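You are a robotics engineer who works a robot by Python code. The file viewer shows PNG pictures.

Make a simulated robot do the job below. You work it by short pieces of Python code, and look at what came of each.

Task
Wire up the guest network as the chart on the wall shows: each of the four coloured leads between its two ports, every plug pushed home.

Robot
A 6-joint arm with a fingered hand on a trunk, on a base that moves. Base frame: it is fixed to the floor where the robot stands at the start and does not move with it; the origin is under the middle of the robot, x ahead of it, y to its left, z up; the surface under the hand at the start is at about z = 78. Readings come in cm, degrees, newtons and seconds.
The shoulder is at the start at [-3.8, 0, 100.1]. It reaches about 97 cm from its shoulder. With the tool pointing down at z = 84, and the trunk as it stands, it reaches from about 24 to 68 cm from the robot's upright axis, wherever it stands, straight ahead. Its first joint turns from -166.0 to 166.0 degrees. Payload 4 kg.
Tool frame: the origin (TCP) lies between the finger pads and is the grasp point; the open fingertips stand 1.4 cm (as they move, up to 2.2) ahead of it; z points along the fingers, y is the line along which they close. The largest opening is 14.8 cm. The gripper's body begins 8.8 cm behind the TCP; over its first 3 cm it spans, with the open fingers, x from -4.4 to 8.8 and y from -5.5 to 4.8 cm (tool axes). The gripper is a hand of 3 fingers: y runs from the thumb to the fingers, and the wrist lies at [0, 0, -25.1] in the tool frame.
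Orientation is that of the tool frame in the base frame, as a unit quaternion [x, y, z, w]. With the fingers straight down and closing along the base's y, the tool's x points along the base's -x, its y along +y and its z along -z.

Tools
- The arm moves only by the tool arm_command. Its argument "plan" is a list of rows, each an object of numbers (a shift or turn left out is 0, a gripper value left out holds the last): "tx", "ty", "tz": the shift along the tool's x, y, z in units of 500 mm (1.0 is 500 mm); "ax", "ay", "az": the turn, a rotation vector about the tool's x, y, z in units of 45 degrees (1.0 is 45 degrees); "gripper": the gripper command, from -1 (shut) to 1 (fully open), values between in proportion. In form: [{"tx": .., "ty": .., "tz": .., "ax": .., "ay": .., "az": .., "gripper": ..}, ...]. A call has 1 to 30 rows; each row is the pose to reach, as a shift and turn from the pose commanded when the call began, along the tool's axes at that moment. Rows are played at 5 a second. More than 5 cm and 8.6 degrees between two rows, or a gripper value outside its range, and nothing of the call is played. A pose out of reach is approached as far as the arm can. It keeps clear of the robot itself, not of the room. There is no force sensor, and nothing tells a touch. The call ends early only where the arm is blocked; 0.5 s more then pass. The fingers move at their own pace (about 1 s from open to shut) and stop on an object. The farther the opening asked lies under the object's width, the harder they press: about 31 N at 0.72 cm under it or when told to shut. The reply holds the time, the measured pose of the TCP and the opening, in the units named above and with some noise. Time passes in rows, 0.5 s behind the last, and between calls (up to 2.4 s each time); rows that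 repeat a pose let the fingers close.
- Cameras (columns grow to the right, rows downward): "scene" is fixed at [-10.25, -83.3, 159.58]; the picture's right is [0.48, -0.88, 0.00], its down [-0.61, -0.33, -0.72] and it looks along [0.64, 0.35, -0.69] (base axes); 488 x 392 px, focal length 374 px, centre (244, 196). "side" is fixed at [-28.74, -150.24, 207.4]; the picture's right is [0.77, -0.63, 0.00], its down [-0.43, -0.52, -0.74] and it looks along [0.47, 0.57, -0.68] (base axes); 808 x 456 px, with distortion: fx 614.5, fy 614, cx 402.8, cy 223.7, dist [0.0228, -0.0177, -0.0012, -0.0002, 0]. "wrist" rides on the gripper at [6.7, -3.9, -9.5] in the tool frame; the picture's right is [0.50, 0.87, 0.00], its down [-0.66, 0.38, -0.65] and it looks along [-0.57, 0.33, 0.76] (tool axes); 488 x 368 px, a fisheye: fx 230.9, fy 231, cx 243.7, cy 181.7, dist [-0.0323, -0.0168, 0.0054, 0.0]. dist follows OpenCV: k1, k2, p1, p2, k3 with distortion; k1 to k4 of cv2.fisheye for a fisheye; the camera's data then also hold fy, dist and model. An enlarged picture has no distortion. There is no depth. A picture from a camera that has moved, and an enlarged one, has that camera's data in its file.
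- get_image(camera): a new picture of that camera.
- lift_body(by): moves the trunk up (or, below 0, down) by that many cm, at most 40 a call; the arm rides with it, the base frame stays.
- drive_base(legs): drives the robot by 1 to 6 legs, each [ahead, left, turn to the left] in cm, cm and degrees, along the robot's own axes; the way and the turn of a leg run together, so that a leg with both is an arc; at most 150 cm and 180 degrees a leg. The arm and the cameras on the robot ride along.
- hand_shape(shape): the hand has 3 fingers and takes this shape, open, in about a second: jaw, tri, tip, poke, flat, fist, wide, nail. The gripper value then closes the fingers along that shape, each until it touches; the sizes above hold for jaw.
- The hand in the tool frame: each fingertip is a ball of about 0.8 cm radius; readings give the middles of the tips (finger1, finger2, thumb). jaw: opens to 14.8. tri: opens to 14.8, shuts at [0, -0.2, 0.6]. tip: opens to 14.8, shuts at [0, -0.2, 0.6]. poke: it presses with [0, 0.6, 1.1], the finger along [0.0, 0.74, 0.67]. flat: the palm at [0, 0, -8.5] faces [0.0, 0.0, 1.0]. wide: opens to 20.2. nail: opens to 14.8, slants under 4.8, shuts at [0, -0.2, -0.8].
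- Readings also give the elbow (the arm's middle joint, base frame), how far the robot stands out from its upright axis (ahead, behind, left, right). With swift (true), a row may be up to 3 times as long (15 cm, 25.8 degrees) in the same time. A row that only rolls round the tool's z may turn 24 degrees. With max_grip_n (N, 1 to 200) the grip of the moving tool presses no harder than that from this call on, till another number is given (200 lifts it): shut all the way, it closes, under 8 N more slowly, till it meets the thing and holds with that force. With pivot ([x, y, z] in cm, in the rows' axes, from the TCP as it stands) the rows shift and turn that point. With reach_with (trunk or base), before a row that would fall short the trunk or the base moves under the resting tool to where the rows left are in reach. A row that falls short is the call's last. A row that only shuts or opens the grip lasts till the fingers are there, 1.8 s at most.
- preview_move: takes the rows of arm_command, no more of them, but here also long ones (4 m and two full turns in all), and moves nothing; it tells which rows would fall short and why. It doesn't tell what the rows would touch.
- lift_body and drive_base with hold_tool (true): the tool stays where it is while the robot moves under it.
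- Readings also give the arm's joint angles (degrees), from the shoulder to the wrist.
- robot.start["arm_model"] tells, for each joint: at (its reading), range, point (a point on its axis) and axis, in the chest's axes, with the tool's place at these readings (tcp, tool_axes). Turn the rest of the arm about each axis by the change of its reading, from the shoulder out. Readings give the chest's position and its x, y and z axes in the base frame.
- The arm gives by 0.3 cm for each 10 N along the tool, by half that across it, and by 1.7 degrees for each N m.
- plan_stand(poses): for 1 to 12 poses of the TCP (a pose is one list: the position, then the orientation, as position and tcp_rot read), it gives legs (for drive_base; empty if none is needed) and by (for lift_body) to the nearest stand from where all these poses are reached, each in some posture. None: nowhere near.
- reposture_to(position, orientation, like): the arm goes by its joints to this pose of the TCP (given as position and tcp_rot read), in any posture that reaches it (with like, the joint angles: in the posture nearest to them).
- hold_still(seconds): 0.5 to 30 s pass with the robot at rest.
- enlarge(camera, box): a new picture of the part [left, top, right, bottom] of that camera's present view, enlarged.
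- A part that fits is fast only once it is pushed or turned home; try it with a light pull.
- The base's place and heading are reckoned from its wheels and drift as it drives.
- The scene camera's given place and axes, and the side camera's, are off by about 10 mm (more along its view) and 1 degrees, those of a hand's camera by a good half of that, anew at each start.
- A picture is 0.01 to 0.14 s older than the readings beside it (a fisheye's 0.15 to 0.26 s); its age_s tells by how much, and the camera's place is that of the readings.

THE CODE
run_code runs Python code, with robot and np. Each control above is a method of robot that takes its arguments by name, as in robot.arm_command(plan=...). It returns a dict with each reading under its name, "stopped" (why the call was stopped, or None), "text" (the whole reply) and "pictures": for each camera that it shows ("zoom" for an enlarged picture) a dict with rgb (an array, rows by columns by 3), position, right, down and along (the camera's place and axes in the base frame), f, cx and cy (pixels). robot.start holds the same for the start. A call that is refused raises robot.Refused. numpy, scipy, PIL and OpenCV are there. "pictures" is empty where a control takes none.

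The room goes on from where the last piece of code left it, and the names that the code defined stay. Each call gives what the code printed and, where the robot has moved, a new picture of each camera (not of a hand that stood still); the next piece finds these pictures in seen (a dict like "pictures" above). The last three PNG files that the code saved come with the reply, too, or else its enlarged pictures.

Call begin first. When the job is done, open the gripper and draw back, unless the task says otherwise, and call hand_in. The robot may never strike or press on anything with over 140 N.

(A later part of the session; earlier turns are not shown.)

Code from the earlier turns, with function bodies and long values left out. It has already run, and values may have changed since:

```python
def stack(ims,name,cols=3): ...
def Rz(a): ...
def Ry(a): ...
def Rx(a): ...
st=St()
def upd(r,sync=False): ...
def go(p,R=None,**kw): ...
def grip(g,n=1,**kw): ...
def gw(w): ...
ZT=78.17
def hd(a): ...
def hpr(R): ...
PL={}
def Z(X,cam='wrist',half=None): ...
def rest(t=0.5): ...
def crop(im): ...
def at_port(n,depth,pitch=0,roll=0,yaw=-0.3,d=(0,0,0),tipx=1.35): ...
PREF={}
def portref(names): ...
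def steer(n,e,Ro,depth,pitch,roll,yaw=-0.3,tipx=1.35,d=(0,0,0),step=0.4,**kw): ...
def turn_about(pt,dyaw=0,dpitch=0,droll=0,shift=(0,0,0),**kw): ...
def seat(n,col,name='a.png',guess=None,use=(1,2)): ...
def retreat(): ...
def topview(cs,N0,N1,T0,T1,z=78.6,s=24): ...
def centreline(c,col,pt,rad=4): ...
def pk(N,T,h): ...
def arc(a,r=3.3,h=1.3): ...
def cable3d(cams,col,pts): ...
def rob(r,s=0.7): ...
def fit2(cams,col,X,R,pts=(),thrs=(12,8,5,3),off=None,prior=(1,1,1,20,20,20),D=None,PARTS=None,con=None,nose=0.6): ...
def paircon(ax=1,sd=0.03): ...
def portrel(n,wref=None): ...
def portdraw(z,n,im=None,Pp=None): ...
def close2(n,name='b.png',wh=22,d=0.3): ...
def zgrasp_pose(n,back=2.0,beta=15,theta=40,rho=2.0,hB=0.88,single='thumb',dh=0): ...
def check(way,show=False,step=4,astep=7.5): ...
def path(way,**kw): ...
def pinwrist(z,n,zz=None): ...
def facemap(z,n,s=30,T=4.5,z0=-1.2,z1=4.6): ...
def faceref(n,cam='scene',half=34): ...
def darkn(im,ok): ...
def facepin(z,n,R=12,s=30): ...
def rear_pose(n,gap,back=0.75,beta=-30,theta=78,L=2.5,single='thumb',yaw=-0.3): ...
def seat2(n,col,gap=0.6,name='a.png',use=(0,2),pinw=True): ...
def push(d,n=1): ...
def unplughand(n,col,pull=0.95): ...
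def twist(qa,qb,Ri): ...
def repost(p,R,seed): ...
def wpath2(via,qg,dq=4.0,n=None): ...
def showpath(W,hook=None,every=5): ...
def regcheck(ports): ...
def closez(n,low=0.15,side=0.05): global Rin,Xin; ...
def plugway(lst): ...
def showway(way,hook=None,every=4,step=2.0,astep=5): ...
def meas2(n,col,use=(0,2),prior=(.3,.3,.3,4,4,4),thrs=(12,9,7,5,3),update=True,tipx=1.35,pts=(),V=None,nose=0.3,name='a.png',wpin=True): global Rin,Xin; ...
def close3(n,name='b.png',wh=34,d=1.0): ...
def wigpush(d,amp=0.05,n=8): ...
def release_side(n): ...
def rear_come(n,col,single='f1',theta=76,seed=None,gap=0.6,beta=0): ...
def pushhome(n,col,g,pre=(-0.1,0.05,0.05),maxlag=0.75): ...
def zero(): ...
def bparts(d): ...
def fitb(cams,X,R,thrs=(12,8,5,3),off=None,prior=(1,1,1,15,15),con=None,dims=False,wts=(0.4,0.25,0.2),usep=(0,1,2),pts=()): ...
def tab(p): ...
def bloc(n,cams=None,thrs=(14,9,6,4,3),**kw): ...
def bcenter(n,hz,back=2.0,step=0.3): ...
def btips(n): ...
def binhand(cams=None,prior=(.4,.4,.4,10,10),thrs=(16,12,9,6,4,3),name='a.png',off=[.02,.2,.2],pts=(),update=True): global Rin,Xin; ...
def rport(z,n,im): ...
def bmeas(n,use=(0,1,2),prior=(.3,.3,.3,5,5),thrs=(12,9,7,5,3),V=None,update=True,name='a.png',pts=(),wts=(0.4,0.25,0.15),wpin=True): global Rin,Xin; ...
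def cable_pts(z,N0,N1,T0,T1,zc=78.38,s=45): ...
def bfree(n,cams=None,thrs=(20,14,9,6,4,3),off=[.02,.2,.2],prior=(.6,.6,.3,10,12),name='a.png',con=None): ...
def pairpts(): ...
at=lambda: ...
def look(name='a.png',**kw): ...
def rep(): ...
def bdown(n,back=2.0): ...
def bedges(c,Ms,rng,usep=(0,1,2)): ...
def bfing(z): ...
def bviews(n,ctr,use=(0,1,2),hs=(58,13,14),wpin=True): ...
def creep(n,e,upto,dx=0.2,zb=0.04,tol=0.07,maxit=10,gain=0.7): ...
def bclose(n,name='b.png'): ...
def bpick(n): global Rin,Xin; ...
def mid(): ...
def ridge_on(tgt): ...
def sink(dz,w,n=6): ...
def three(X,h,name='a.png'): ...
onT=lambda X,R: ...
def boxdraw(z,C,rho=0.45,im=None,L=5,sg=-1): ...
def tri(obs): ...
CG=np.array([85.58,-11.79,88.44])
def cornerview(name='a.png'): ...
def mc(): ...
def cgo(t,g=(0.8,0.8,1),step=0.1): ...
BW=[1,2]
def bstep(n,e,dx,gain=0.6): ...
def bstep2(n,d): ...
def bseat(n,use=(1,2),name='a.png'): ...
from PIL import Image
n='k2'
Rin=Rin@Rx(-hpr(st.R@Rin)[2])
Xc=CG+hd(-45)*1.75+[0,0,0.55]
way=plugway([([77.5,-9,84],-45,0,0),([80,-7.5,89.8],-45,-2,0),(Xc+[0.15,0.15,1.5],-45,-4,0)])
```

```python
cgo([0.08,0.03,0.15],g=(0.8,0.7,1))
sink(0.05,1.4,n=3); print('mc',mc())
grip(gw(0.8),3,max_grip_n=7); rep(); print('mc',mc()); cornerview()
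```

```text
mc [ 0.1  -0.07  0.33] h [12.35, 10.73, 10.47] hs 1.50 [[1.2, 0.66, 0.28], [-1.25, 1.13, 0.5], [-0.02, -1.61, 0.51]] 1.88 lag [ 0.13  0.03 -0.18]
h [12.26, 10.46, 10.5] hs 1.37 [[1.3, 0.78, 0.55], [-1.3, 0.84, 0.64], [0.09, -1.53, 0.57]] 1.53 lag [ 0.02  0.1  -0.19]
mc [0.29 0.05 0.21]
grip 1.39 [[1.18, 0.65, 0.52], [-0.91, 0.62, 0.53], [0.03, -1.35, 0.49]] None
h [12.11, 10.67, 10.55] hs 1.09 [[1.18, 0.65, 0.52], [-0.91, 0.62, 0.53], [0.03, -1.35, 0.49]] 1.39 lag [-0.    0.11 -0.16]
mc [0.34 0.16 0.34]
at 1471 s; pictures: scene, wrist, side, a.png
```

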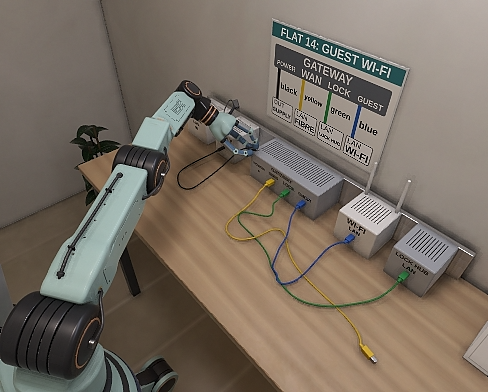

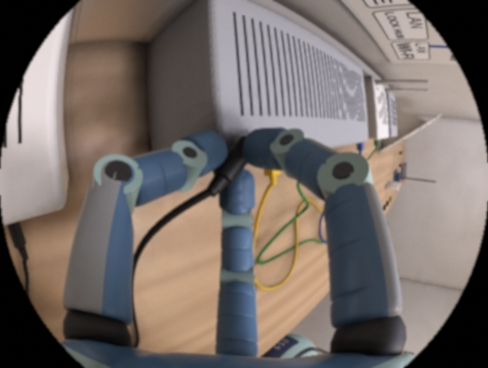

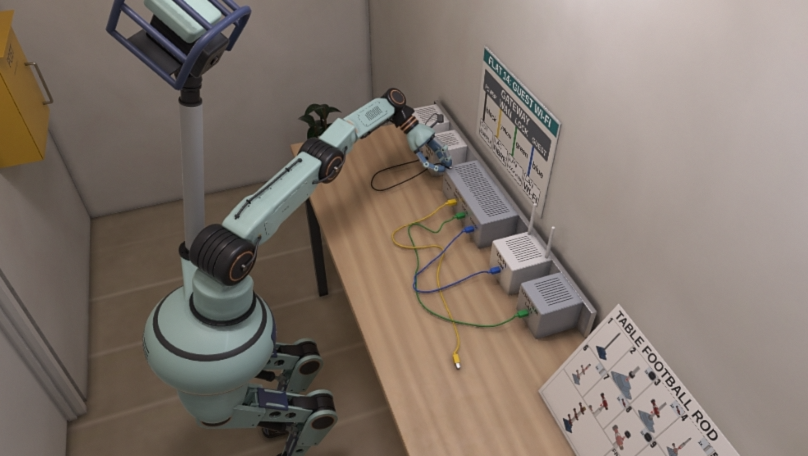

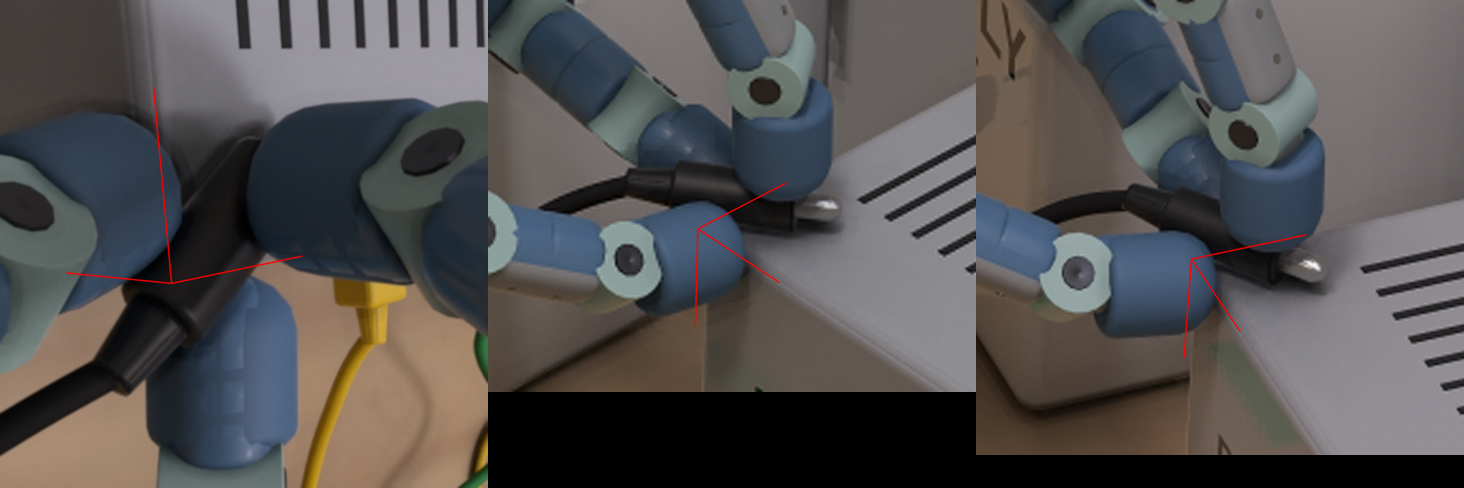

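```python
grip(gw(0.6),3,max_grip_n=8); rep()
Xw=mid()+hd(-45)*1.7+[0,0,0.2]; Xin,Rin=st.R.T@(Xw-st.p),st.R.T@(Rz(-45)@Ry(8))
look()
```

```text
grip 1.42 [[1.18, 0.65, 0.52], [-0.91, 0.62, 0.53], [0.01, -1.29, 0.45]] None
h [12.12, 10.68, 10.59] hs 1.06 [[1.18, 0.65, 0.52], [-0.91, 0.62, 0.53], [0.01, -1.29, 0.45]] 1.42 lag [ 0.01  0.11 -0.17]
in hand [0.76 0.2  1.63] world [ 87.05 -13.18  89.14] [-50.66   3.46  -0.57] sd [0.43 0.27 0.55 7.7  7.56] off [[-0.0, -0.0, 0.0], [-0.05, 0.01, 0.02], [0.05, -0.01, -0.02]]
 tips [[-0.58, -0.17, 1.12], [-1.63, -1.16, -0.4], [-1.73, 0.96, -0.47]]
at 1472 s; pictures: scene, wrist, side, a.png
```

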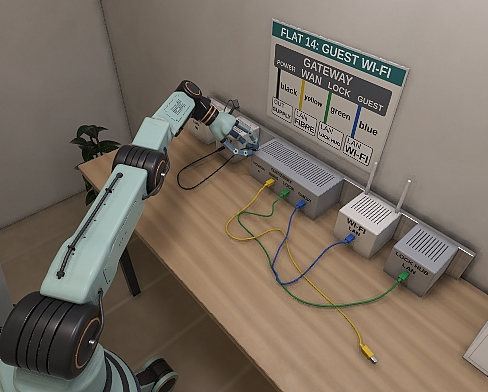

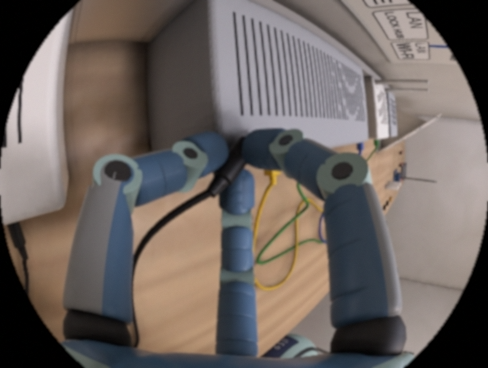

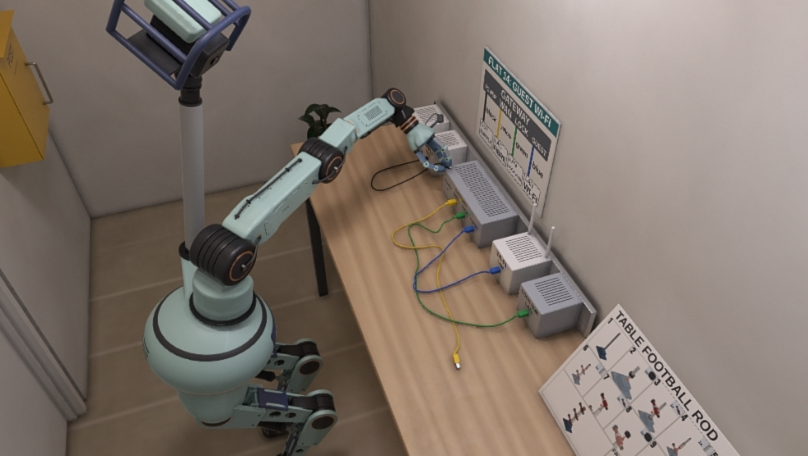

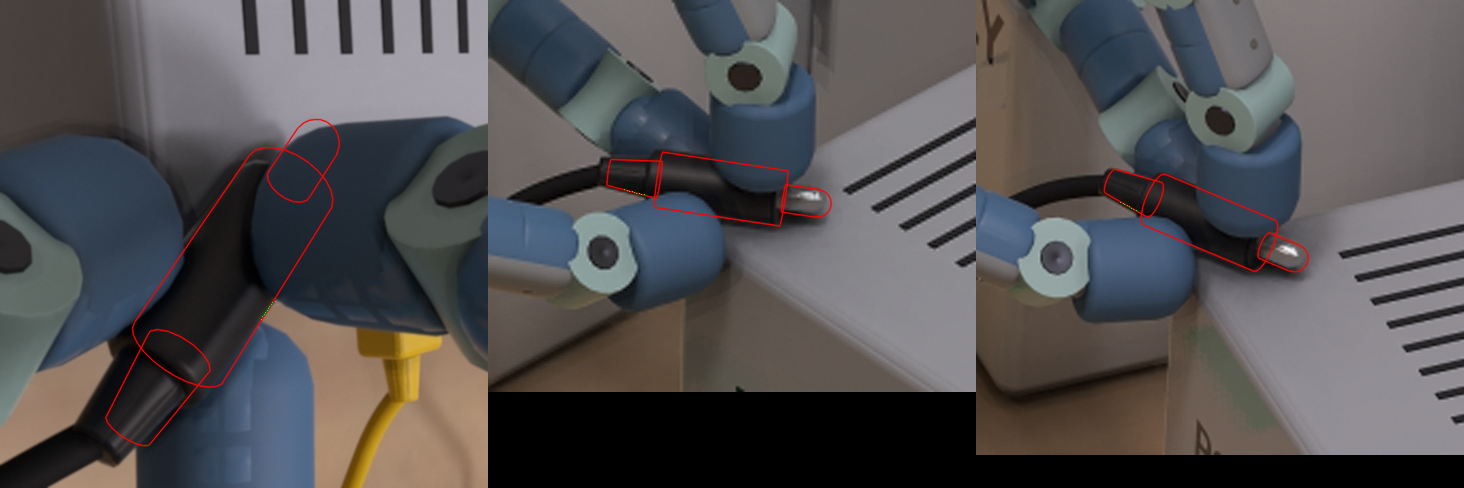

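```python
go(st.cp+[0,0,1.3],step=0.12,quiet=True); rep()
Xw=mid()+hd(-47)*1.75+[0,0,0.0]; Xin,Rin=st.R.T@(Xw-st.p),st.R.T@(Rz(-47)@Ry(15))
cornerview()
```

```text
h [13.05, 11.58, 11.57] hs 1.07 [[1.1, 0.63, 0.51], [-1.05, 0.57, 0.48], [0.01, -1.29, 0.45]] 1.21 lag [0.02 0.17 0.15]
at 1474 s; pictures: scene, wrist, side, a.png
```

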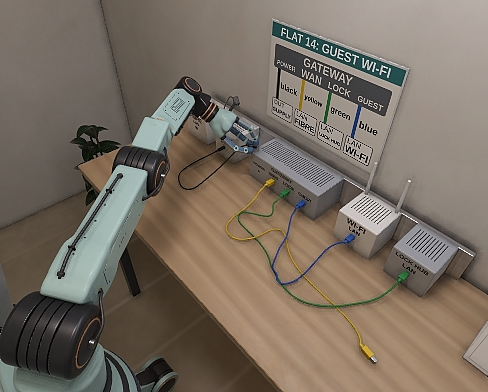

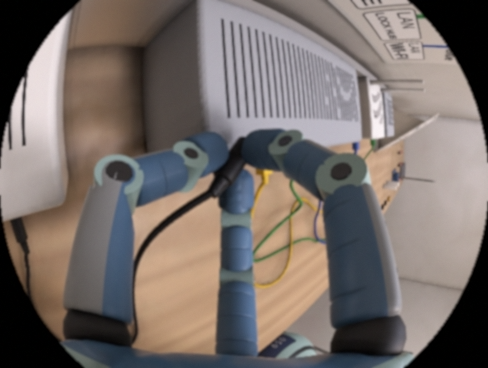

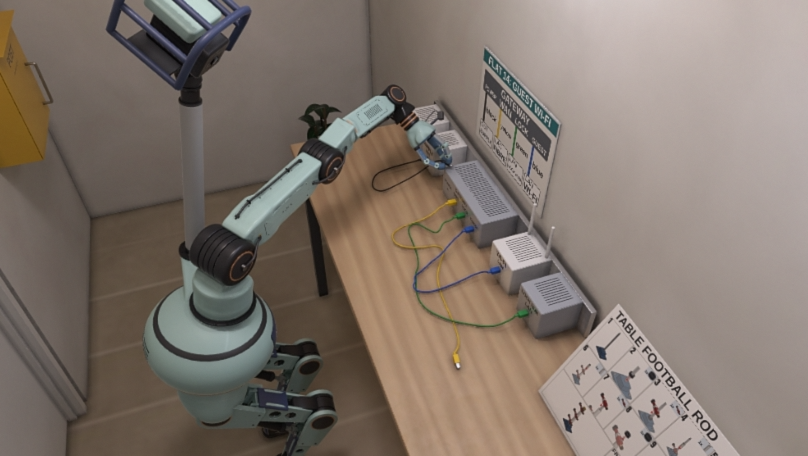

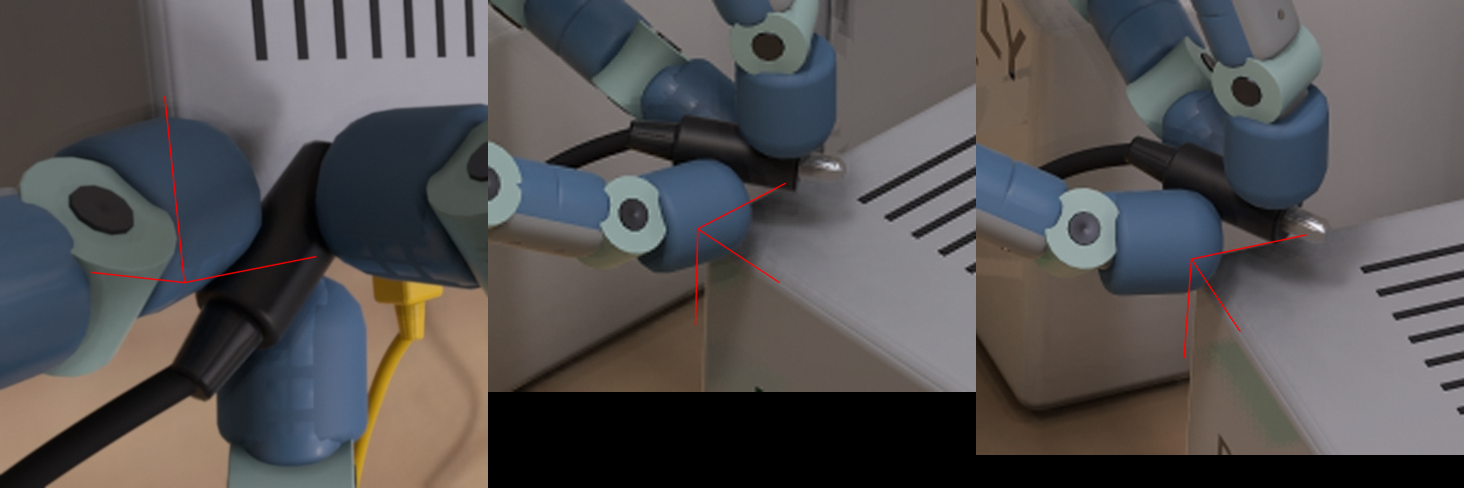

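```python
Xw=mid()+hd(-47)*1.75+[0,0,0.1]; Xin,Rin=st.R.T@(Xw-st.p),st.R.T@(Rz(-47)@Ry(10))
way=plugway([([84,-10,91],-45,8,0),([78,-8,88],-40,5,0),([76,-10,81.5],-30,0,0)])
showway(way,step=0.8,astep=2.5,every=5)
path(way,step=0.8,astep=2.5); rep(); look()
```

```text
[ 85. -11.  91.] j [-39.  65.  24. 120. -86. -24.] e 0.0 hpr [-46.  10.   0.] clear [10.8  0.4] 
[83. -9. 92.] j [-43.  60.  34. 118. -86. -19.] e 0.0 hpr [-45.   8.   0.] clear [11.6  2. ] 
[79. -8. 90.] j [-45.  54.  52. 115. -81.  -8.] e 0.0 hpr [-42.   6.   0.] clear [9.9 4.5] 
[76. -7. 88.] j [-48.  50.  64. 111. -78.  -0.] e 0.0 hpr [-39.   5.   0.] clear [7.9 7.5] 
[75. -8. 85.] j [-48.  49.  75. 104. -72.   9.] e 0.0 hpr [-34.   2.   0.] clear [4.5 8.6] 
[74. -9. 82.] j [-47.  49.  83.  97. -70.  16.] e 0.0 hpr [-30.   0.   0.] clear [1.8 9.4] 
rows 25 max jump 6.973688626250393
at [74.16 -9.16 81.93] err [-0.23 -0.04  0.06] [-0.11  0.34  0.  ] w 1.34 j [-47.4, 48.6, 0.0, 83.0, 97.3, -69.5, 15.4]
h [4.54, 3.08, 2.99] hs 1.09 [[1.03, 0.55, 0.53], [-0.97, 0.65, 0.47], [0.01, -1.29, 0.45]] 1.34 lag [ 0.23  0.04 -0.06]
in hand [0.73 0.12 1.59] world [75.73 -9.95 81.79] [-35.52  -4.16  -0.08] sd [0.05 0.03 0.07 0.57 0.44] off [[0.0, 0.0, 0.0], [-0.11, 0.01, -0.0], [0.0, -0.03, -0.22]]
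 tips [[-0.64, -0.23, 0.96], [-1.59, -1.32, -0.43], [-1.68, 0.85, -0.51]]
at 1480 s; pictures: scene, wrist, side, a.png
```

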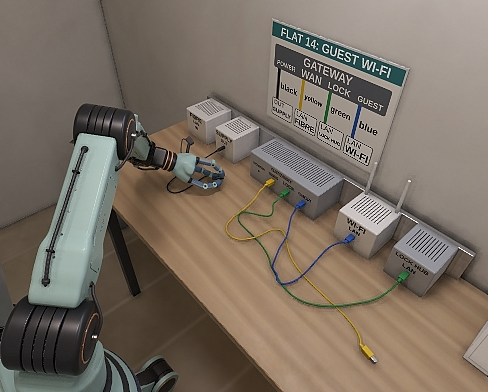

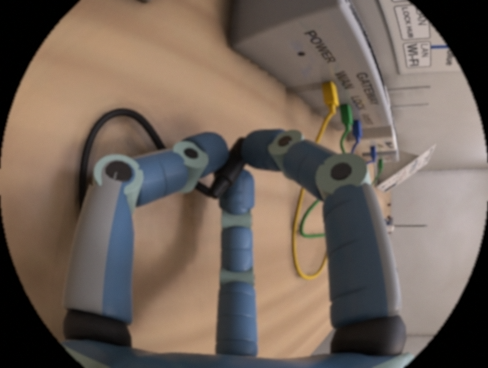

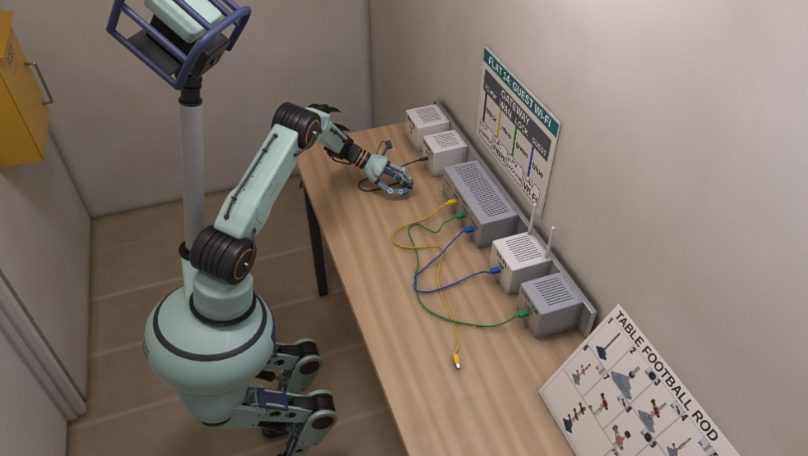

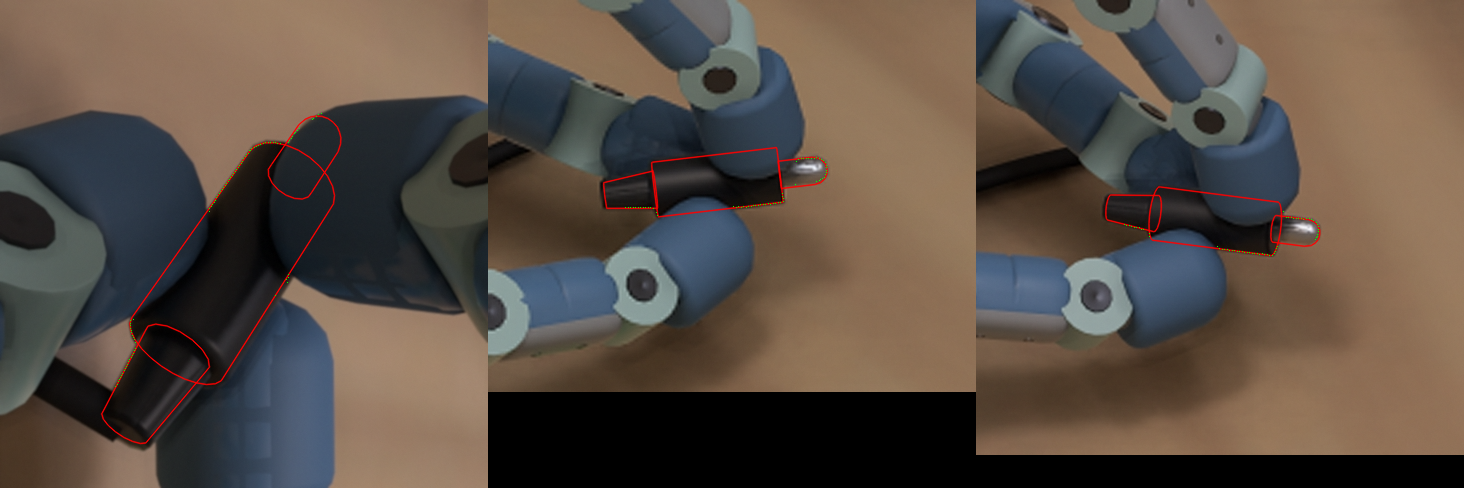

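```python
grip(gw(0.3),4,max_grip_n=13); upd(robot.hold_still(seconds=1)); rep(); look()
Rin=Rin@Rx(-hpr(st.R@Rin)[2])
print('theta',np.degrees(np.arcsin(Rin[2,0])), Rin)
p1,R1=at_port('POWER',-1.6,0,0,-0.3,tipx=0.95) if False else (None,None)
```

```text
grip 1.26 [[1.03, 0.55, 0.53], [-0.97, 0.65, 0.47], [-0.02, -1.18, 0.44]] None
h [4.56, 3.1, 3.04] hs 1.03 [[1.03, 0.55, 0.53], [-0.97, 0.65, 0.47], [-0.02, -1.18, 0.44]] 1.26 lag [ 0.19  0.07 -0.08]
in hand [0.79 0.24 1.56] world [ 75.75 -10.06  81.92] [-35.17  -1.85  -0.17] sd [0.05 0.03 0.07 0.55 0.46] off [[-0.0, 0.0, 0.0], [-0.02, 0.0, 0.02], [0.09, -0.05, -0.21]]
 tips [[-0.71, -0.15, 0.83], [-1.6, -1.23, -0.6], [-1.68, 0.83, -0.66]]
theta 59.803436871926735 [[ 0.44  0.5   0.75]
 [ 0.25 -0.87  0.43]
 [ 0.86  0.   -0.5 ]]
at 1482 s; pictures: scene, wrist, side, a.png
```

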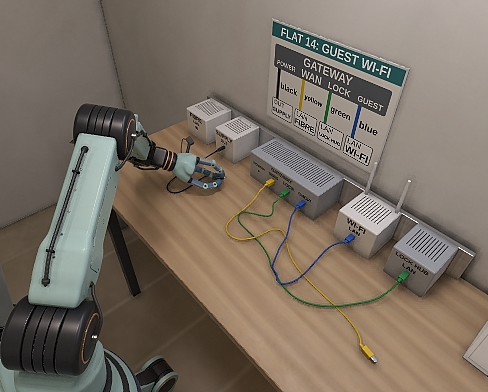

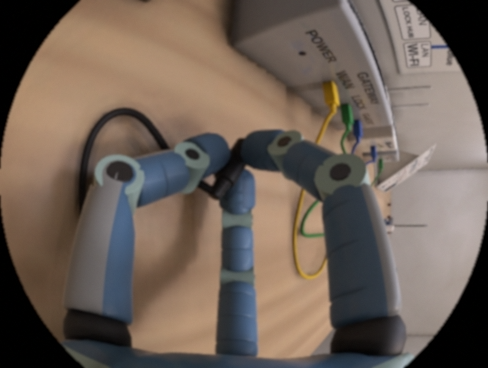

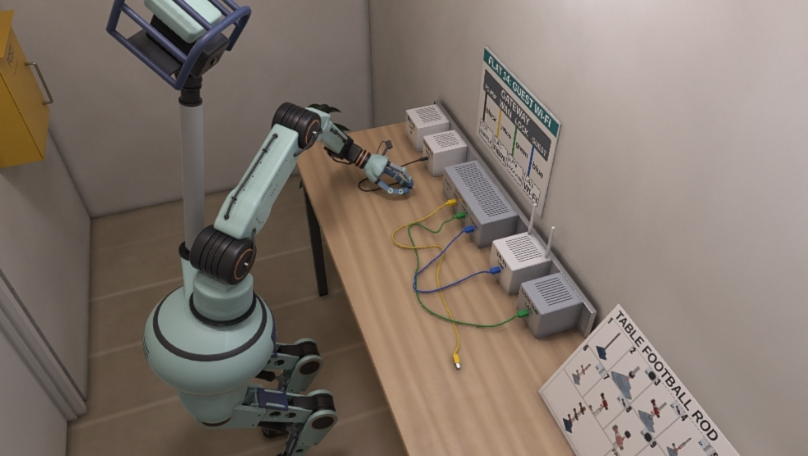

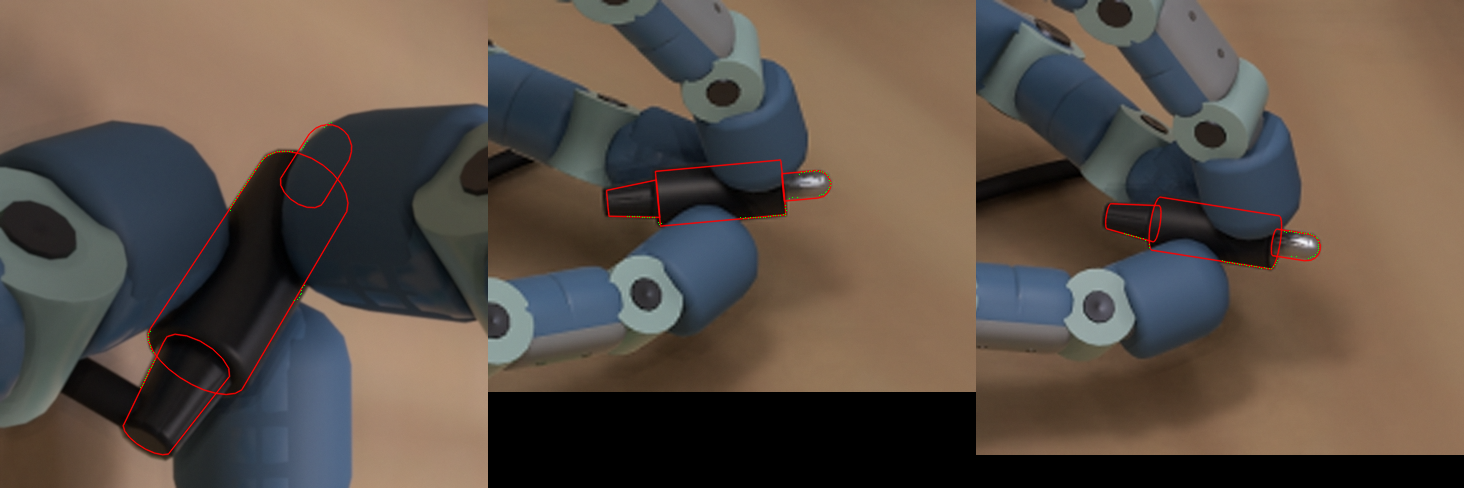

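```python
go(st.cp+[0,0,-0.9],step=0.3,quiet=True)
grip(gw(0.0),4,max_grip_n=20); upd(robot.hold_still(seconds=2)); rep(); look()
print('theta',np.degrees(np.arcsin(Rin[2,0])))
```

```text
grip 1.25 [[1.03, 0.55, 0.53], [-0.89, 0.58, 0.35], [-0.06, -1.19, 0.41]] None
h [3.6, 2.23, 2.06] hs 0.98 [[1.03, 0.55, 0.53], [-0.89, 0.58, 0.35], [-0.06, -1.19, 0.41]] 1.25 lag [ 0.08  0.2  -0.02]
in hand [0.67 0.19 1.42] world [ 75.7  -10.08  80.91] [-35.54   0.61   0.  ] sd [0.05 0.03 0.07 0.53 0.46] off [[0.0, 0.0, 0.0], [-0.1, -0.01, -0.03], [0.04, -0.03, -0.19]]
 tips [[-0.56, -0.14, 0.85], [-1.48, -1.13, -0.53], [-1.52, 0.82, -0.7]]
theta 62.26231983825583
at 1486 s; pictures: scene, wrist, side, a.png
```

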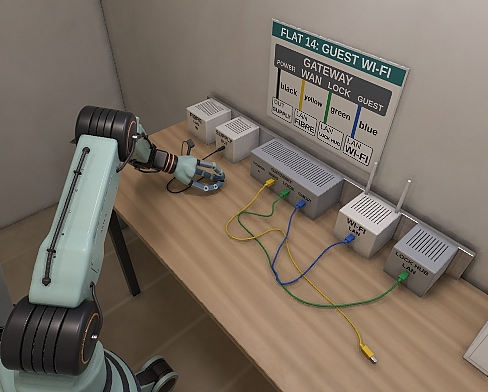

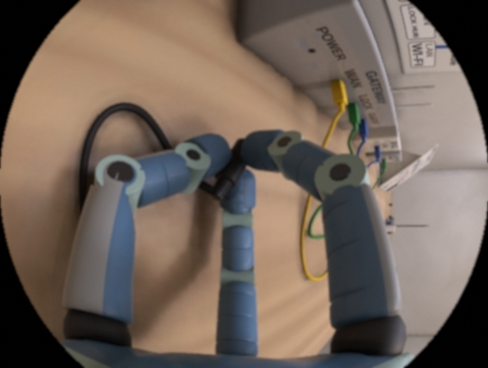

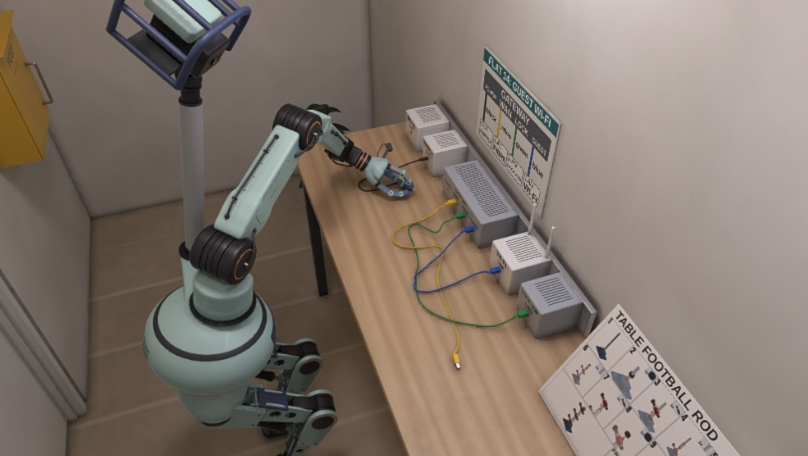

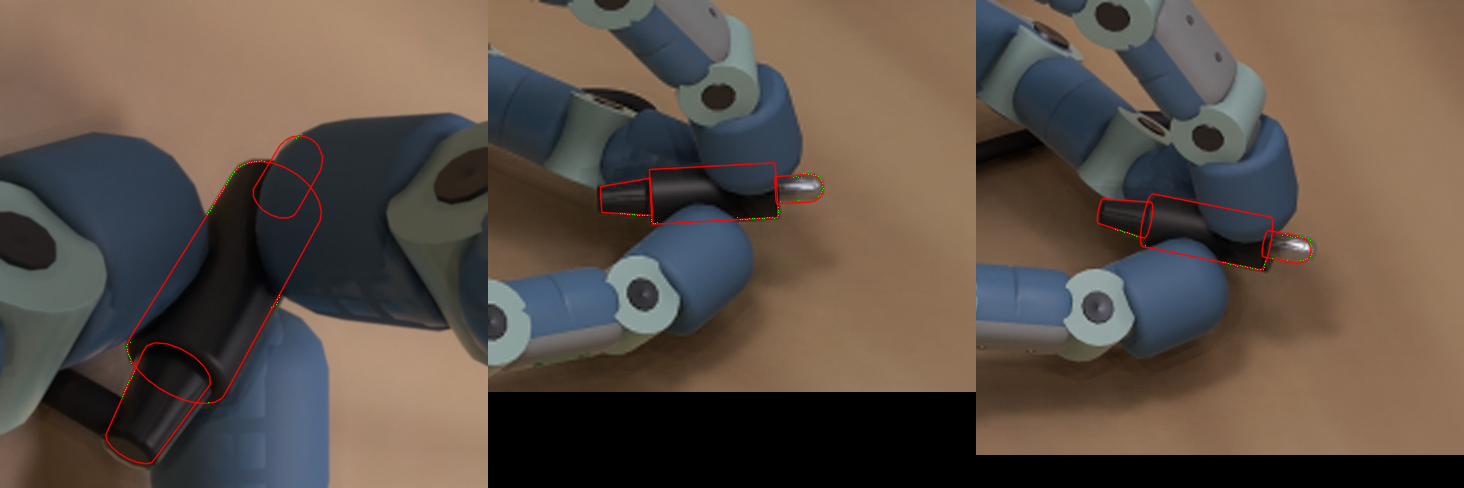

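```python
grip(gw(0.5),2,max_grip_n=8)
Rin=Rin@Rx(-hpr(st.R@Rin)[2])
way=plugway([([76.5,-13,81.2],-40,6,0),([77,-14.5,80.2],-42,12,0)])
showway(way,step=0.8,astep=2.5,every=4)
path(way,step=0.6,astep=2.5); rep()
for k in range(12):
    T_=pairpts(); h=min(T_[1][2],T_[2][2])-ZT
    if h<0.9 or (st.cp-st.p)[2]<-0.25: break
    go(st.cp+[0,0,-min(0.3,h-0.8)],step=0.15,quiet=True)
rep(); look()
```

```text
grip 1.18 [[1.12, 0.57, 0.61], [-0.93, 0.61, 0.43], [-0.05, -1.31, 0.54]] None
[ 75. -10.  81.] j [-46.  49.  82.  98. -69.  15.] e 0.0 hpr [-37.   2.   0.] clear [1.1 9.2] 
[ 75. -13.  81.] j [-43.  46.  82. 105. -65.  11.] e 0.0 hpr [-41.   8.   0.] clear [1.2 8.4] 
[ 76. -14.  81.] j [-41.  46.  82. 109. -62.   8.] e 0.0 hpr [-42.  12.   0.] clear [0.6 7.3] 
rows 7 max jump 2.0066267021432367
at [ 75.5  -13.72  80.63] err [-0.24 -0.1   0.04] [0.08 0.33 0.03] w 1.09 j [-41.3, 45.2, 0.0, 82.2, 109.3, -62.2, 7.6]
h [3.03, 1.8, 1.58] hs 1.06 [[1.12, 0.57, 0.61], [-0.93, 0.61, 0.43], [-0.05, -1.31, 0.54]] 1.09 lag [ 0.24  0.1  -0.04]
h [2.32, 1.09, 0.87] hs 1.06 [[1.12, 0.57, 0.61], [-0.93, 0.61, 0.43], [-0.05, -1.31, 0.54]] 1.08 lag [ 0.32  0.17 -0.23]
in hand [0.69 0.16 1.7 ] world [ 76.87 -14.79  79.35] [-41.86   8.73  -0.14] sd [0.05 0.03 0.08 0.56 0.45] off [[0.0, 0.0, 0.0], [-0.06, 0.01, 0.01], [-0.03, -0.03, -0.15]]
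 tips [[-0.64, -0.14, 1.06], [-1.7, -1.21, -0.35], [-1.72, 0.9, -0.57]]
at 1491 s; pictures: scene, wrist, side, a.png
```

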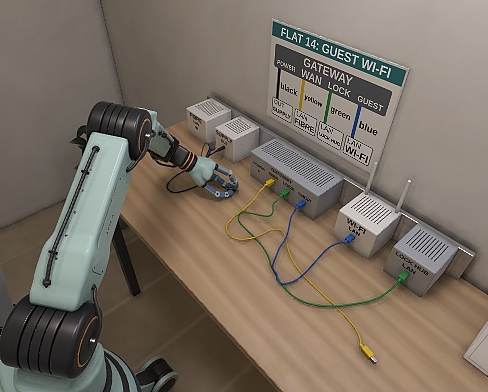

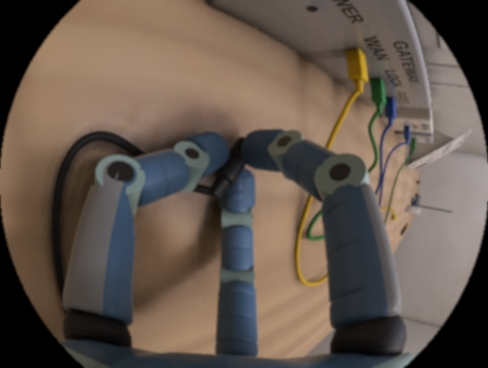

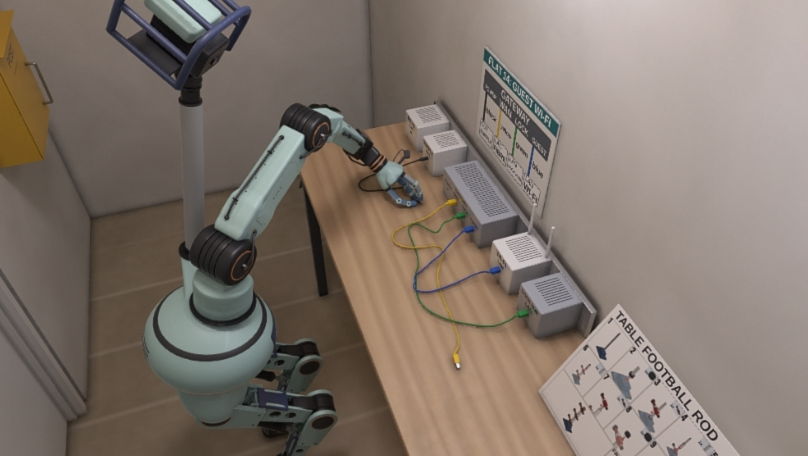

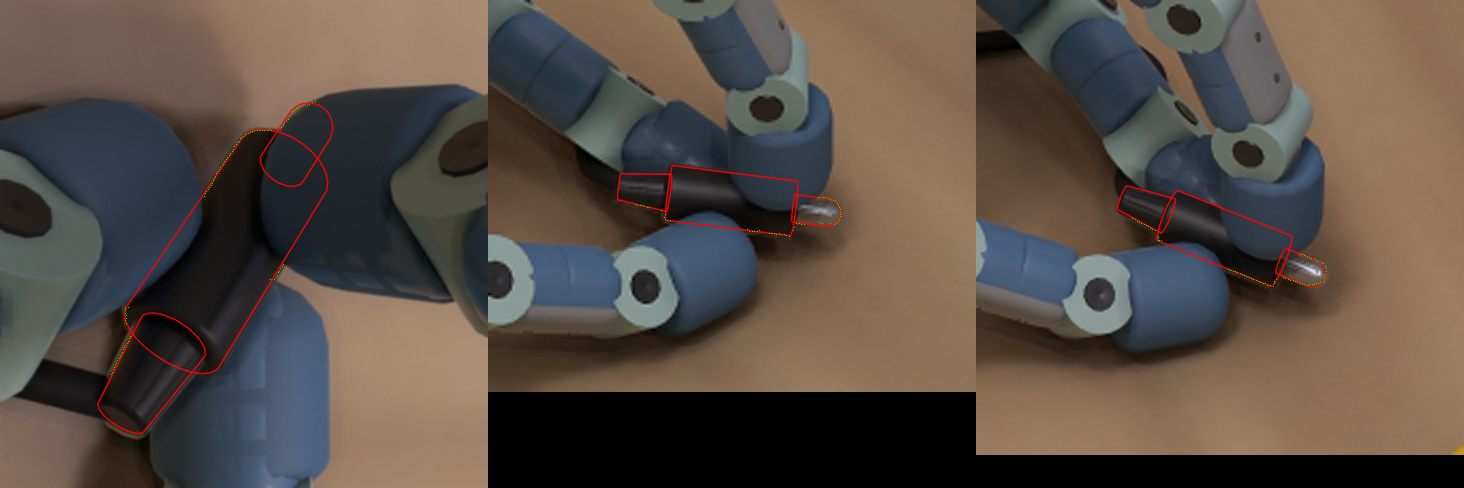

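```python
def tv(ctr=(72,-5),box=(55,90,-28,18),hs=110,cam='scene',name='a.png',s=18):
    cs=Z([ctr[0],ctr[1],78.5],cam,hs); cs['position']=cs['position']+PREF['POWER',cam]
    Image.fromarray(topview(cs,*box,z=78.45,s=s)).save(name)
tv(); tv(cam='side',name='b.png')
```

```text
at 1491 s; pictures: a.png, b.png
```

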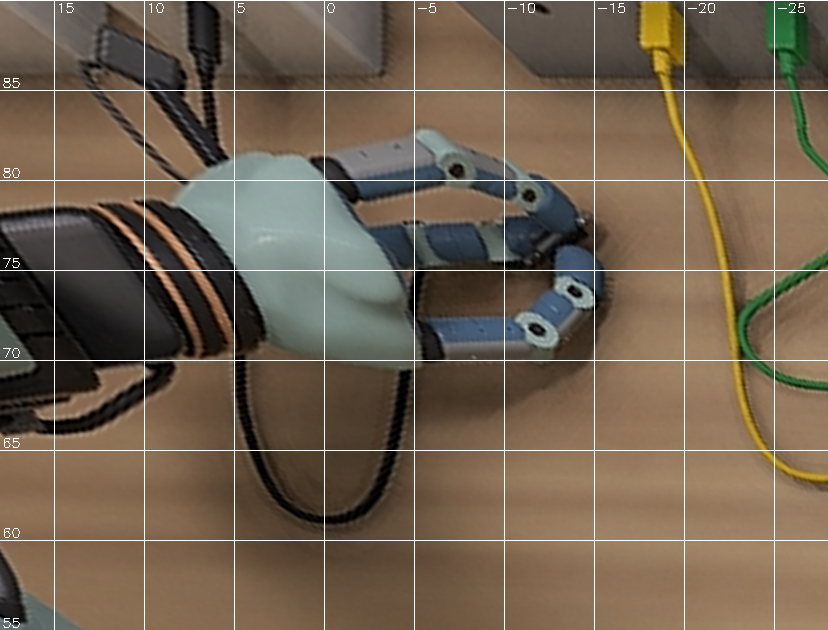

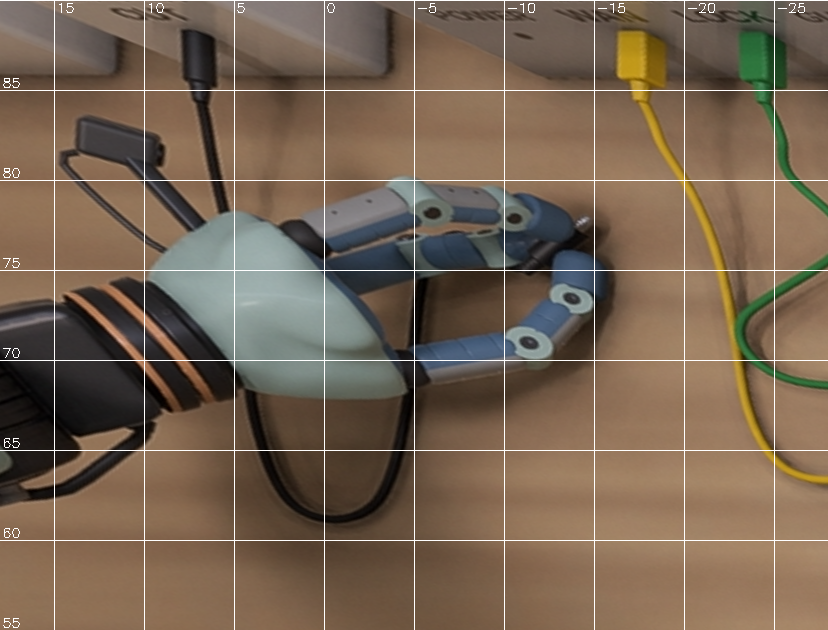

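```python
X=st.p+st.R@Xin
grip(gw(1.6),3,max_grip_n=3); grip(gw(2.15),3,max_grip_n=3)
go(st.cp+[0,0,0.6],step=0.2,quiet=True); rest()
BW[:]=[0.6,5]; PL[n]=(np.array([X[0],X[1],ZT+0.55]),Rz(-42))
ims=bloc(n,thrs=(30,24,18,14,9,6,4,3)); btips(n)
ims.append(crop(Z(PL[n][0]-PL[n][1][:,0]*1.8,'scene',14)['rgb']))
stack(ims,'a.png')
```

```text
grip 1.72 [[1.37, 0.83, 0.64], [-1.43, 0.88, 0.59], [-0.01, -1.55, 0.48]] None
grip 2.24 [[1.59, 0.95, 0.6], [-1.61, 0.98, 0.59], [0.03, -1.82, 0.52]] None
rest [ 75.64 -13.61  80.41] fk [ 75.64 -13.67  80.32] cmd [ 75.74 -13.62  80.29]
k2 [ 76.57 -14.59  78.7 ] [-43.24  -0.02   0.  ] sd [0.02 0.05 0.05 0.57 0.47]
tips [[0.31, 0.1, 2.74], [-1.42, -1.58, 0.64], [-1.44, 1.83, 0.46]]
at 1495 s; pictures: scene, wrist, side, a.png
```

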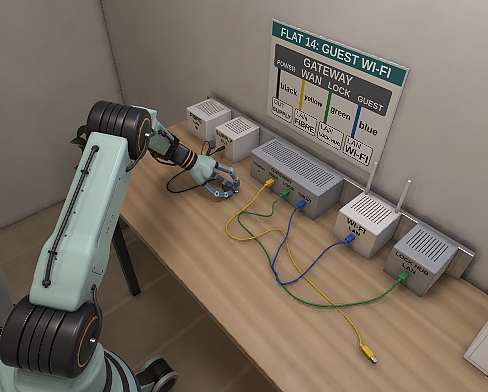

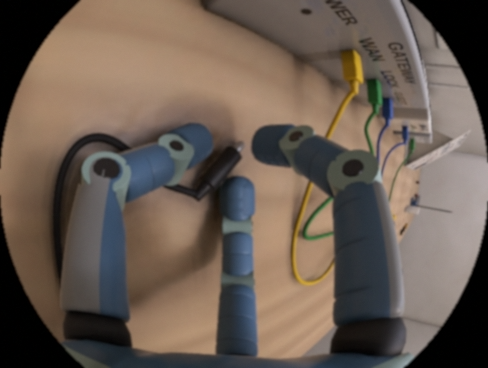

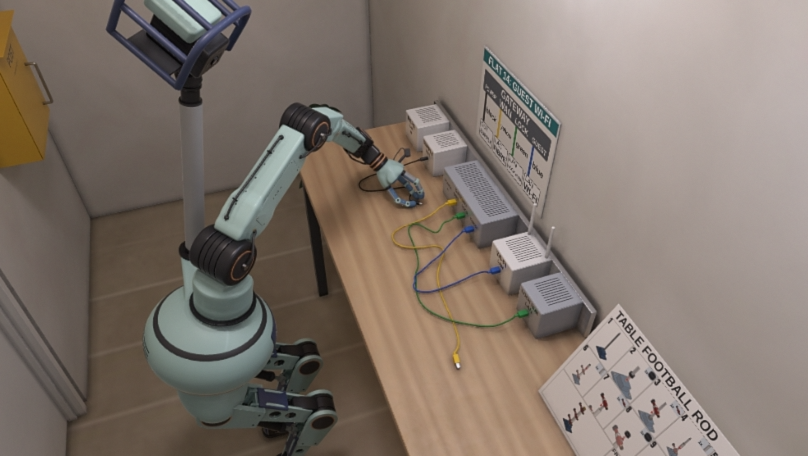

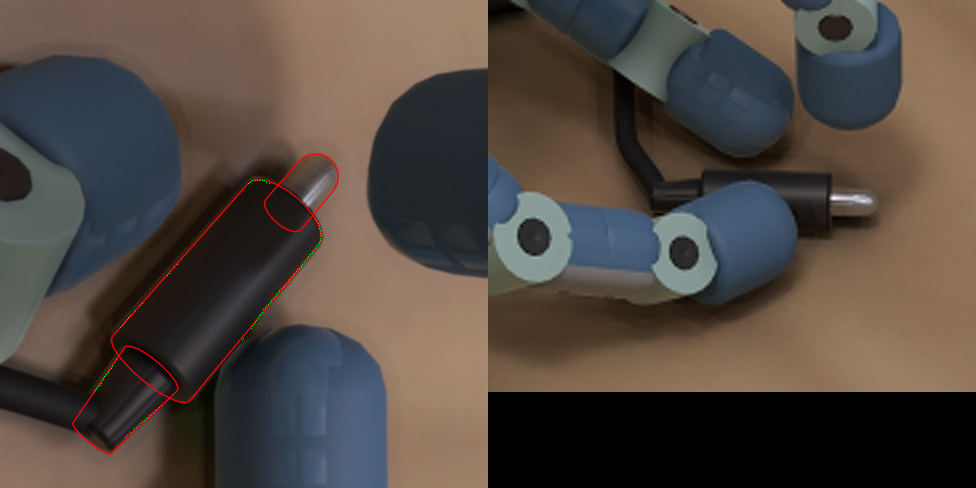

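```python
KW=dict(beta=0,theta=48,hB=1.0,back=2.35,single='f1')
p,R=zgrasp_pose(n,**KW); go(p+[0,0,0.7],R,step=0.3,astep=2); rest()
ims=bdown(n,2.35)
go(st.cp+[0,0,-0.12],step=0.1,quiet=True); rep()
grip(gw(1.35),3,max_grip_n=5); rep(); btips(n)
ims.append(crop(Z(PL[n][0]-PL[n][1][:,0]*1.8,'scene',14)['rgb']))
stack(ims,'a.png')
```

```text
at [ 74.83 -12.97  80.8 ] err [-0.05  0.03 -0.01] [0.01 0.38 0.01] w 2.19 j [-41.9, 45.2, 0.0, 80.4, 113.6, -63.2, 5.3]
rest [ 74.84 -12.99  80.81] fk [ 74.75 -12.95  80.79] cmd [ 74.88 -13.01  80.81]
shift [ 0.16 -0.09 -0.04]
rest [ 74.82 -13.05  80.86] fk [ 74.9  -13.09  80.81] cmd [ 75.04 -13.1   80.76]
k2 [ 76.57 -14.83  78.71] [-43.85   0.     0.  ] sd [0.02 0.05 0.04 0.57 0.47]
shift [ 0.2  -0.25 -0.59]
rest [ 75.13 -13.52  80.29] fk [ 75.08 -13.39  80.24] cmd [ 75.25 -13.35  80.17]
k2 [ 76.49 -14.76  78.72] [-43.33   0.01   0.  ] sd [0.02 0.05 0.04 0.57 0.48]
tips [[-0.15, -0.05, 2.53], [-2.01, -1.69, 0.51], [-2.01, 1.59, 0.43]]
grip 1.83 [[1.43, 0.77, 0.46], [-1.36, 0.81, 0.44], [-0.03, -1.82, 0.55]] None
h [2.62, 0.78, 0.83] hs 1.38 [[1.43, 0.77, 0.46], [-1.41, 0.86, 0.55], [-0.02, -1.52, 0.48]] 1.76 lag [ 0.12 -0.06 -0.33]
k2 [ 76.5  -14.8   78.73] [-45.6    0.02  -0.  ] sd [0.02 0.05 0.05 0.57 0.59]
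tips [[-0.89, 0.21, 2.06], [-2.39, -1.35, 0.22], [-2.53, 1.4, 0.27]]
h [2.62, 0.78, 0.83] hs 1.38 [[1.43, 0.77, 0.46], [-1.41, 0.86, 0.55], [-0.02, -1.52, 0.48]] 1.83 lag [ 0.12 -0.05 -0.45]
grip 1.3 [[0.89, 0.5, 0.44], [-1.07, 0.79, 0.42], [0.06, -1.2, 0.49]] None
h [2.09, 0.96, 0.89] hs 1.14 [[0.89, 0.5, 0.44], [-1.07, 0.79, 0.42], [0.06, -1.2, 0.49]] 1.3 lag [ 0.18 -0.04 -0.35]
tips [[-1.34, 0.1, 1.53], [-2.34, -1.18, 0.4], [-2.39, 1.11, 0.33]]
at 1506 s; pictures: scene, wrist, side, a.png
```

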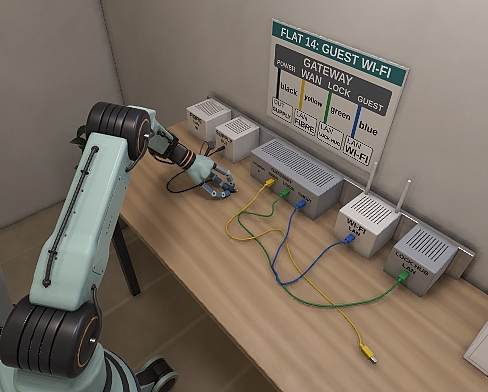

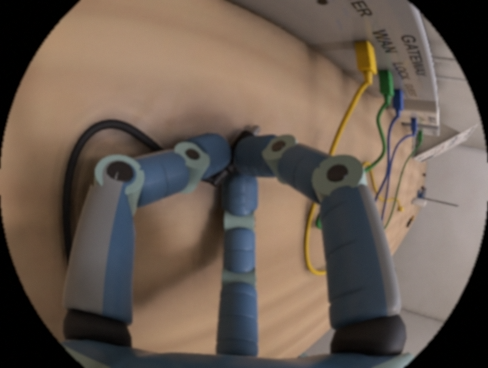

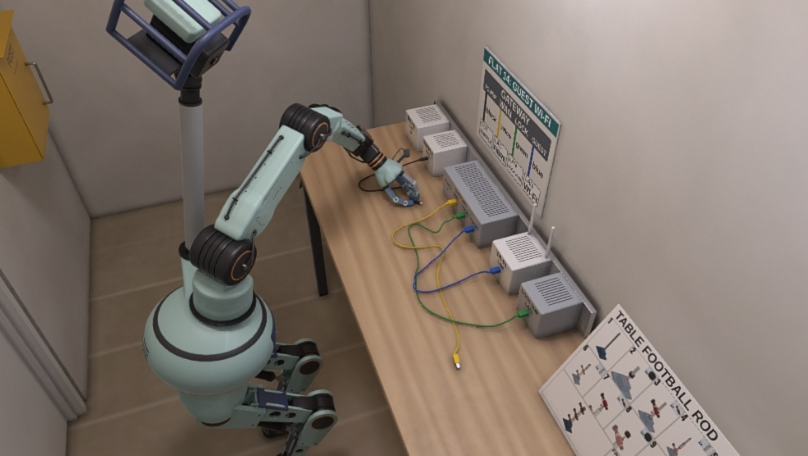

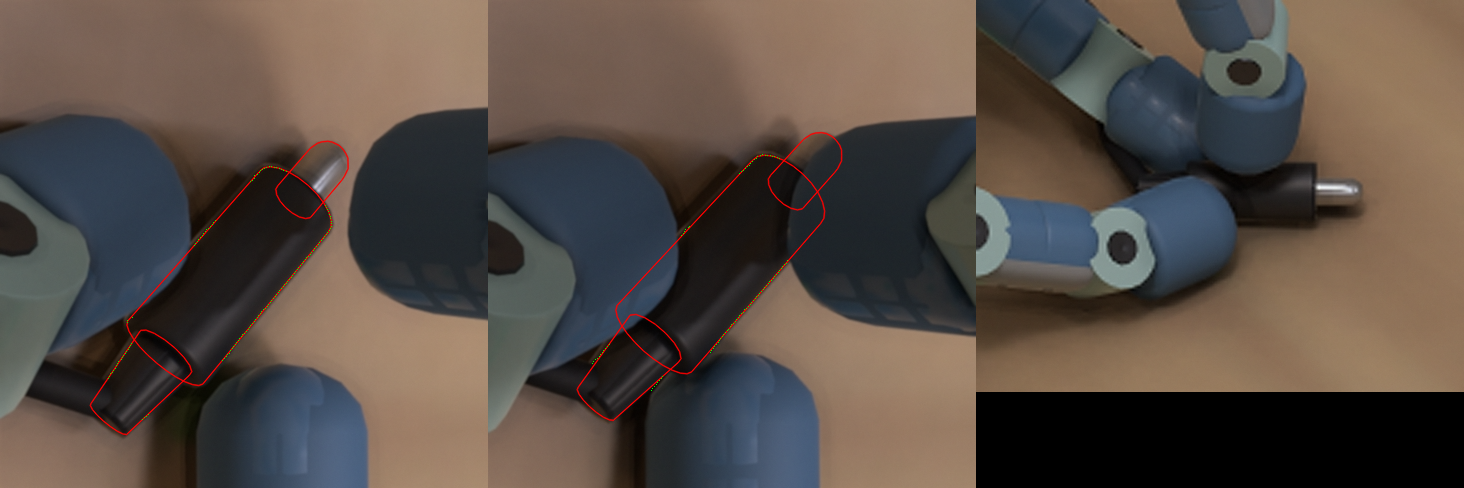

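```python
grip(gw(1.9),3,max_grip_n=4)
go(st.cp+[0,0,0.45],step=0.15,quiet=True)
go(st.cp+hd(-45)*0.25,step=0.1,quiet=True); rest()
ims=bloc(n); btips(n)
grip(gw(1.75),3,max_grip_n=4)
go(st.cp+[0,0,-0.42],step=0.1,quiet=True); rep(); ims+=bloc(n); btips(n)
grip(gw(1.35),3,max_grip_n=5); rep(); btips(n)
ims.append(crop(Z(PL[n][0]-PL[n][1][:,0]*1.8,'scene',14)['rgb']))
stack(ims,'a.png')
```

```text
grip 1.84 [[1.07, 0.72, 0.35], [-1.4, 1.04, 0.49], [0.02, -1.32, 0.35]] None
rest [ 75.08 -13.3   79.91] fk [ 75.07 -13.33  79.85] cmd [ 75.25 -13.31  79.9 ]
k2 [ 76.46 -14.86  78.74] [-41.86   0.05   0.  ] sd [0.03 0.05 0.05 0.57 0.68]
tips [[-0.95, 0.13, 1.88], [-2.1, -1.3, 0.28], [-2.13, 1.62, 0.15]]
grip 1.72 [[1.35, 0.82, 0.57], [-1.47, 0.82, 0.56], [-0.01, -1.61, 0.61]] None
h [2.56, 0.77, 0.89] hs 1.38 [[1.35, 0.82, 0.57], [-1.47, 0.82, 0.56], [0.04, -1.49, 0.54]] 1.67 lag [ 0.03 -0.09 -0.47]
k2 [ 76.6  -14.69  78.73] [-44.29   0.04   0.  ] sd [0.02 0.05 0.04 0.57 0.58]
tips [[-0.53, 0.08, 2.0], [-2.15, -1.36, 0.2], [-2.12, 1.4, 0.33]]
grip 1.3 [[0.59, 0.41, 0.28], [-1.12, 0.82, 0.51], [-0.04, -1.24, 0.48]] None
h [1.91, 0.81, 0.76] hs 1.16 [[0.59, 0.41, 0.28], [-1.12, 0.82, 0.51], [-0.04, -1.24, 0.48]] 1.3 lag [-0.02 -0.19 -0.26]
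tips [[-1.36, 0.15, 1.35], [-2.02, -1.08, 0.25], [-2.15, 1.25, 0.2]]
at 1513 s; pictures: scene, wrist, side, a.png
```

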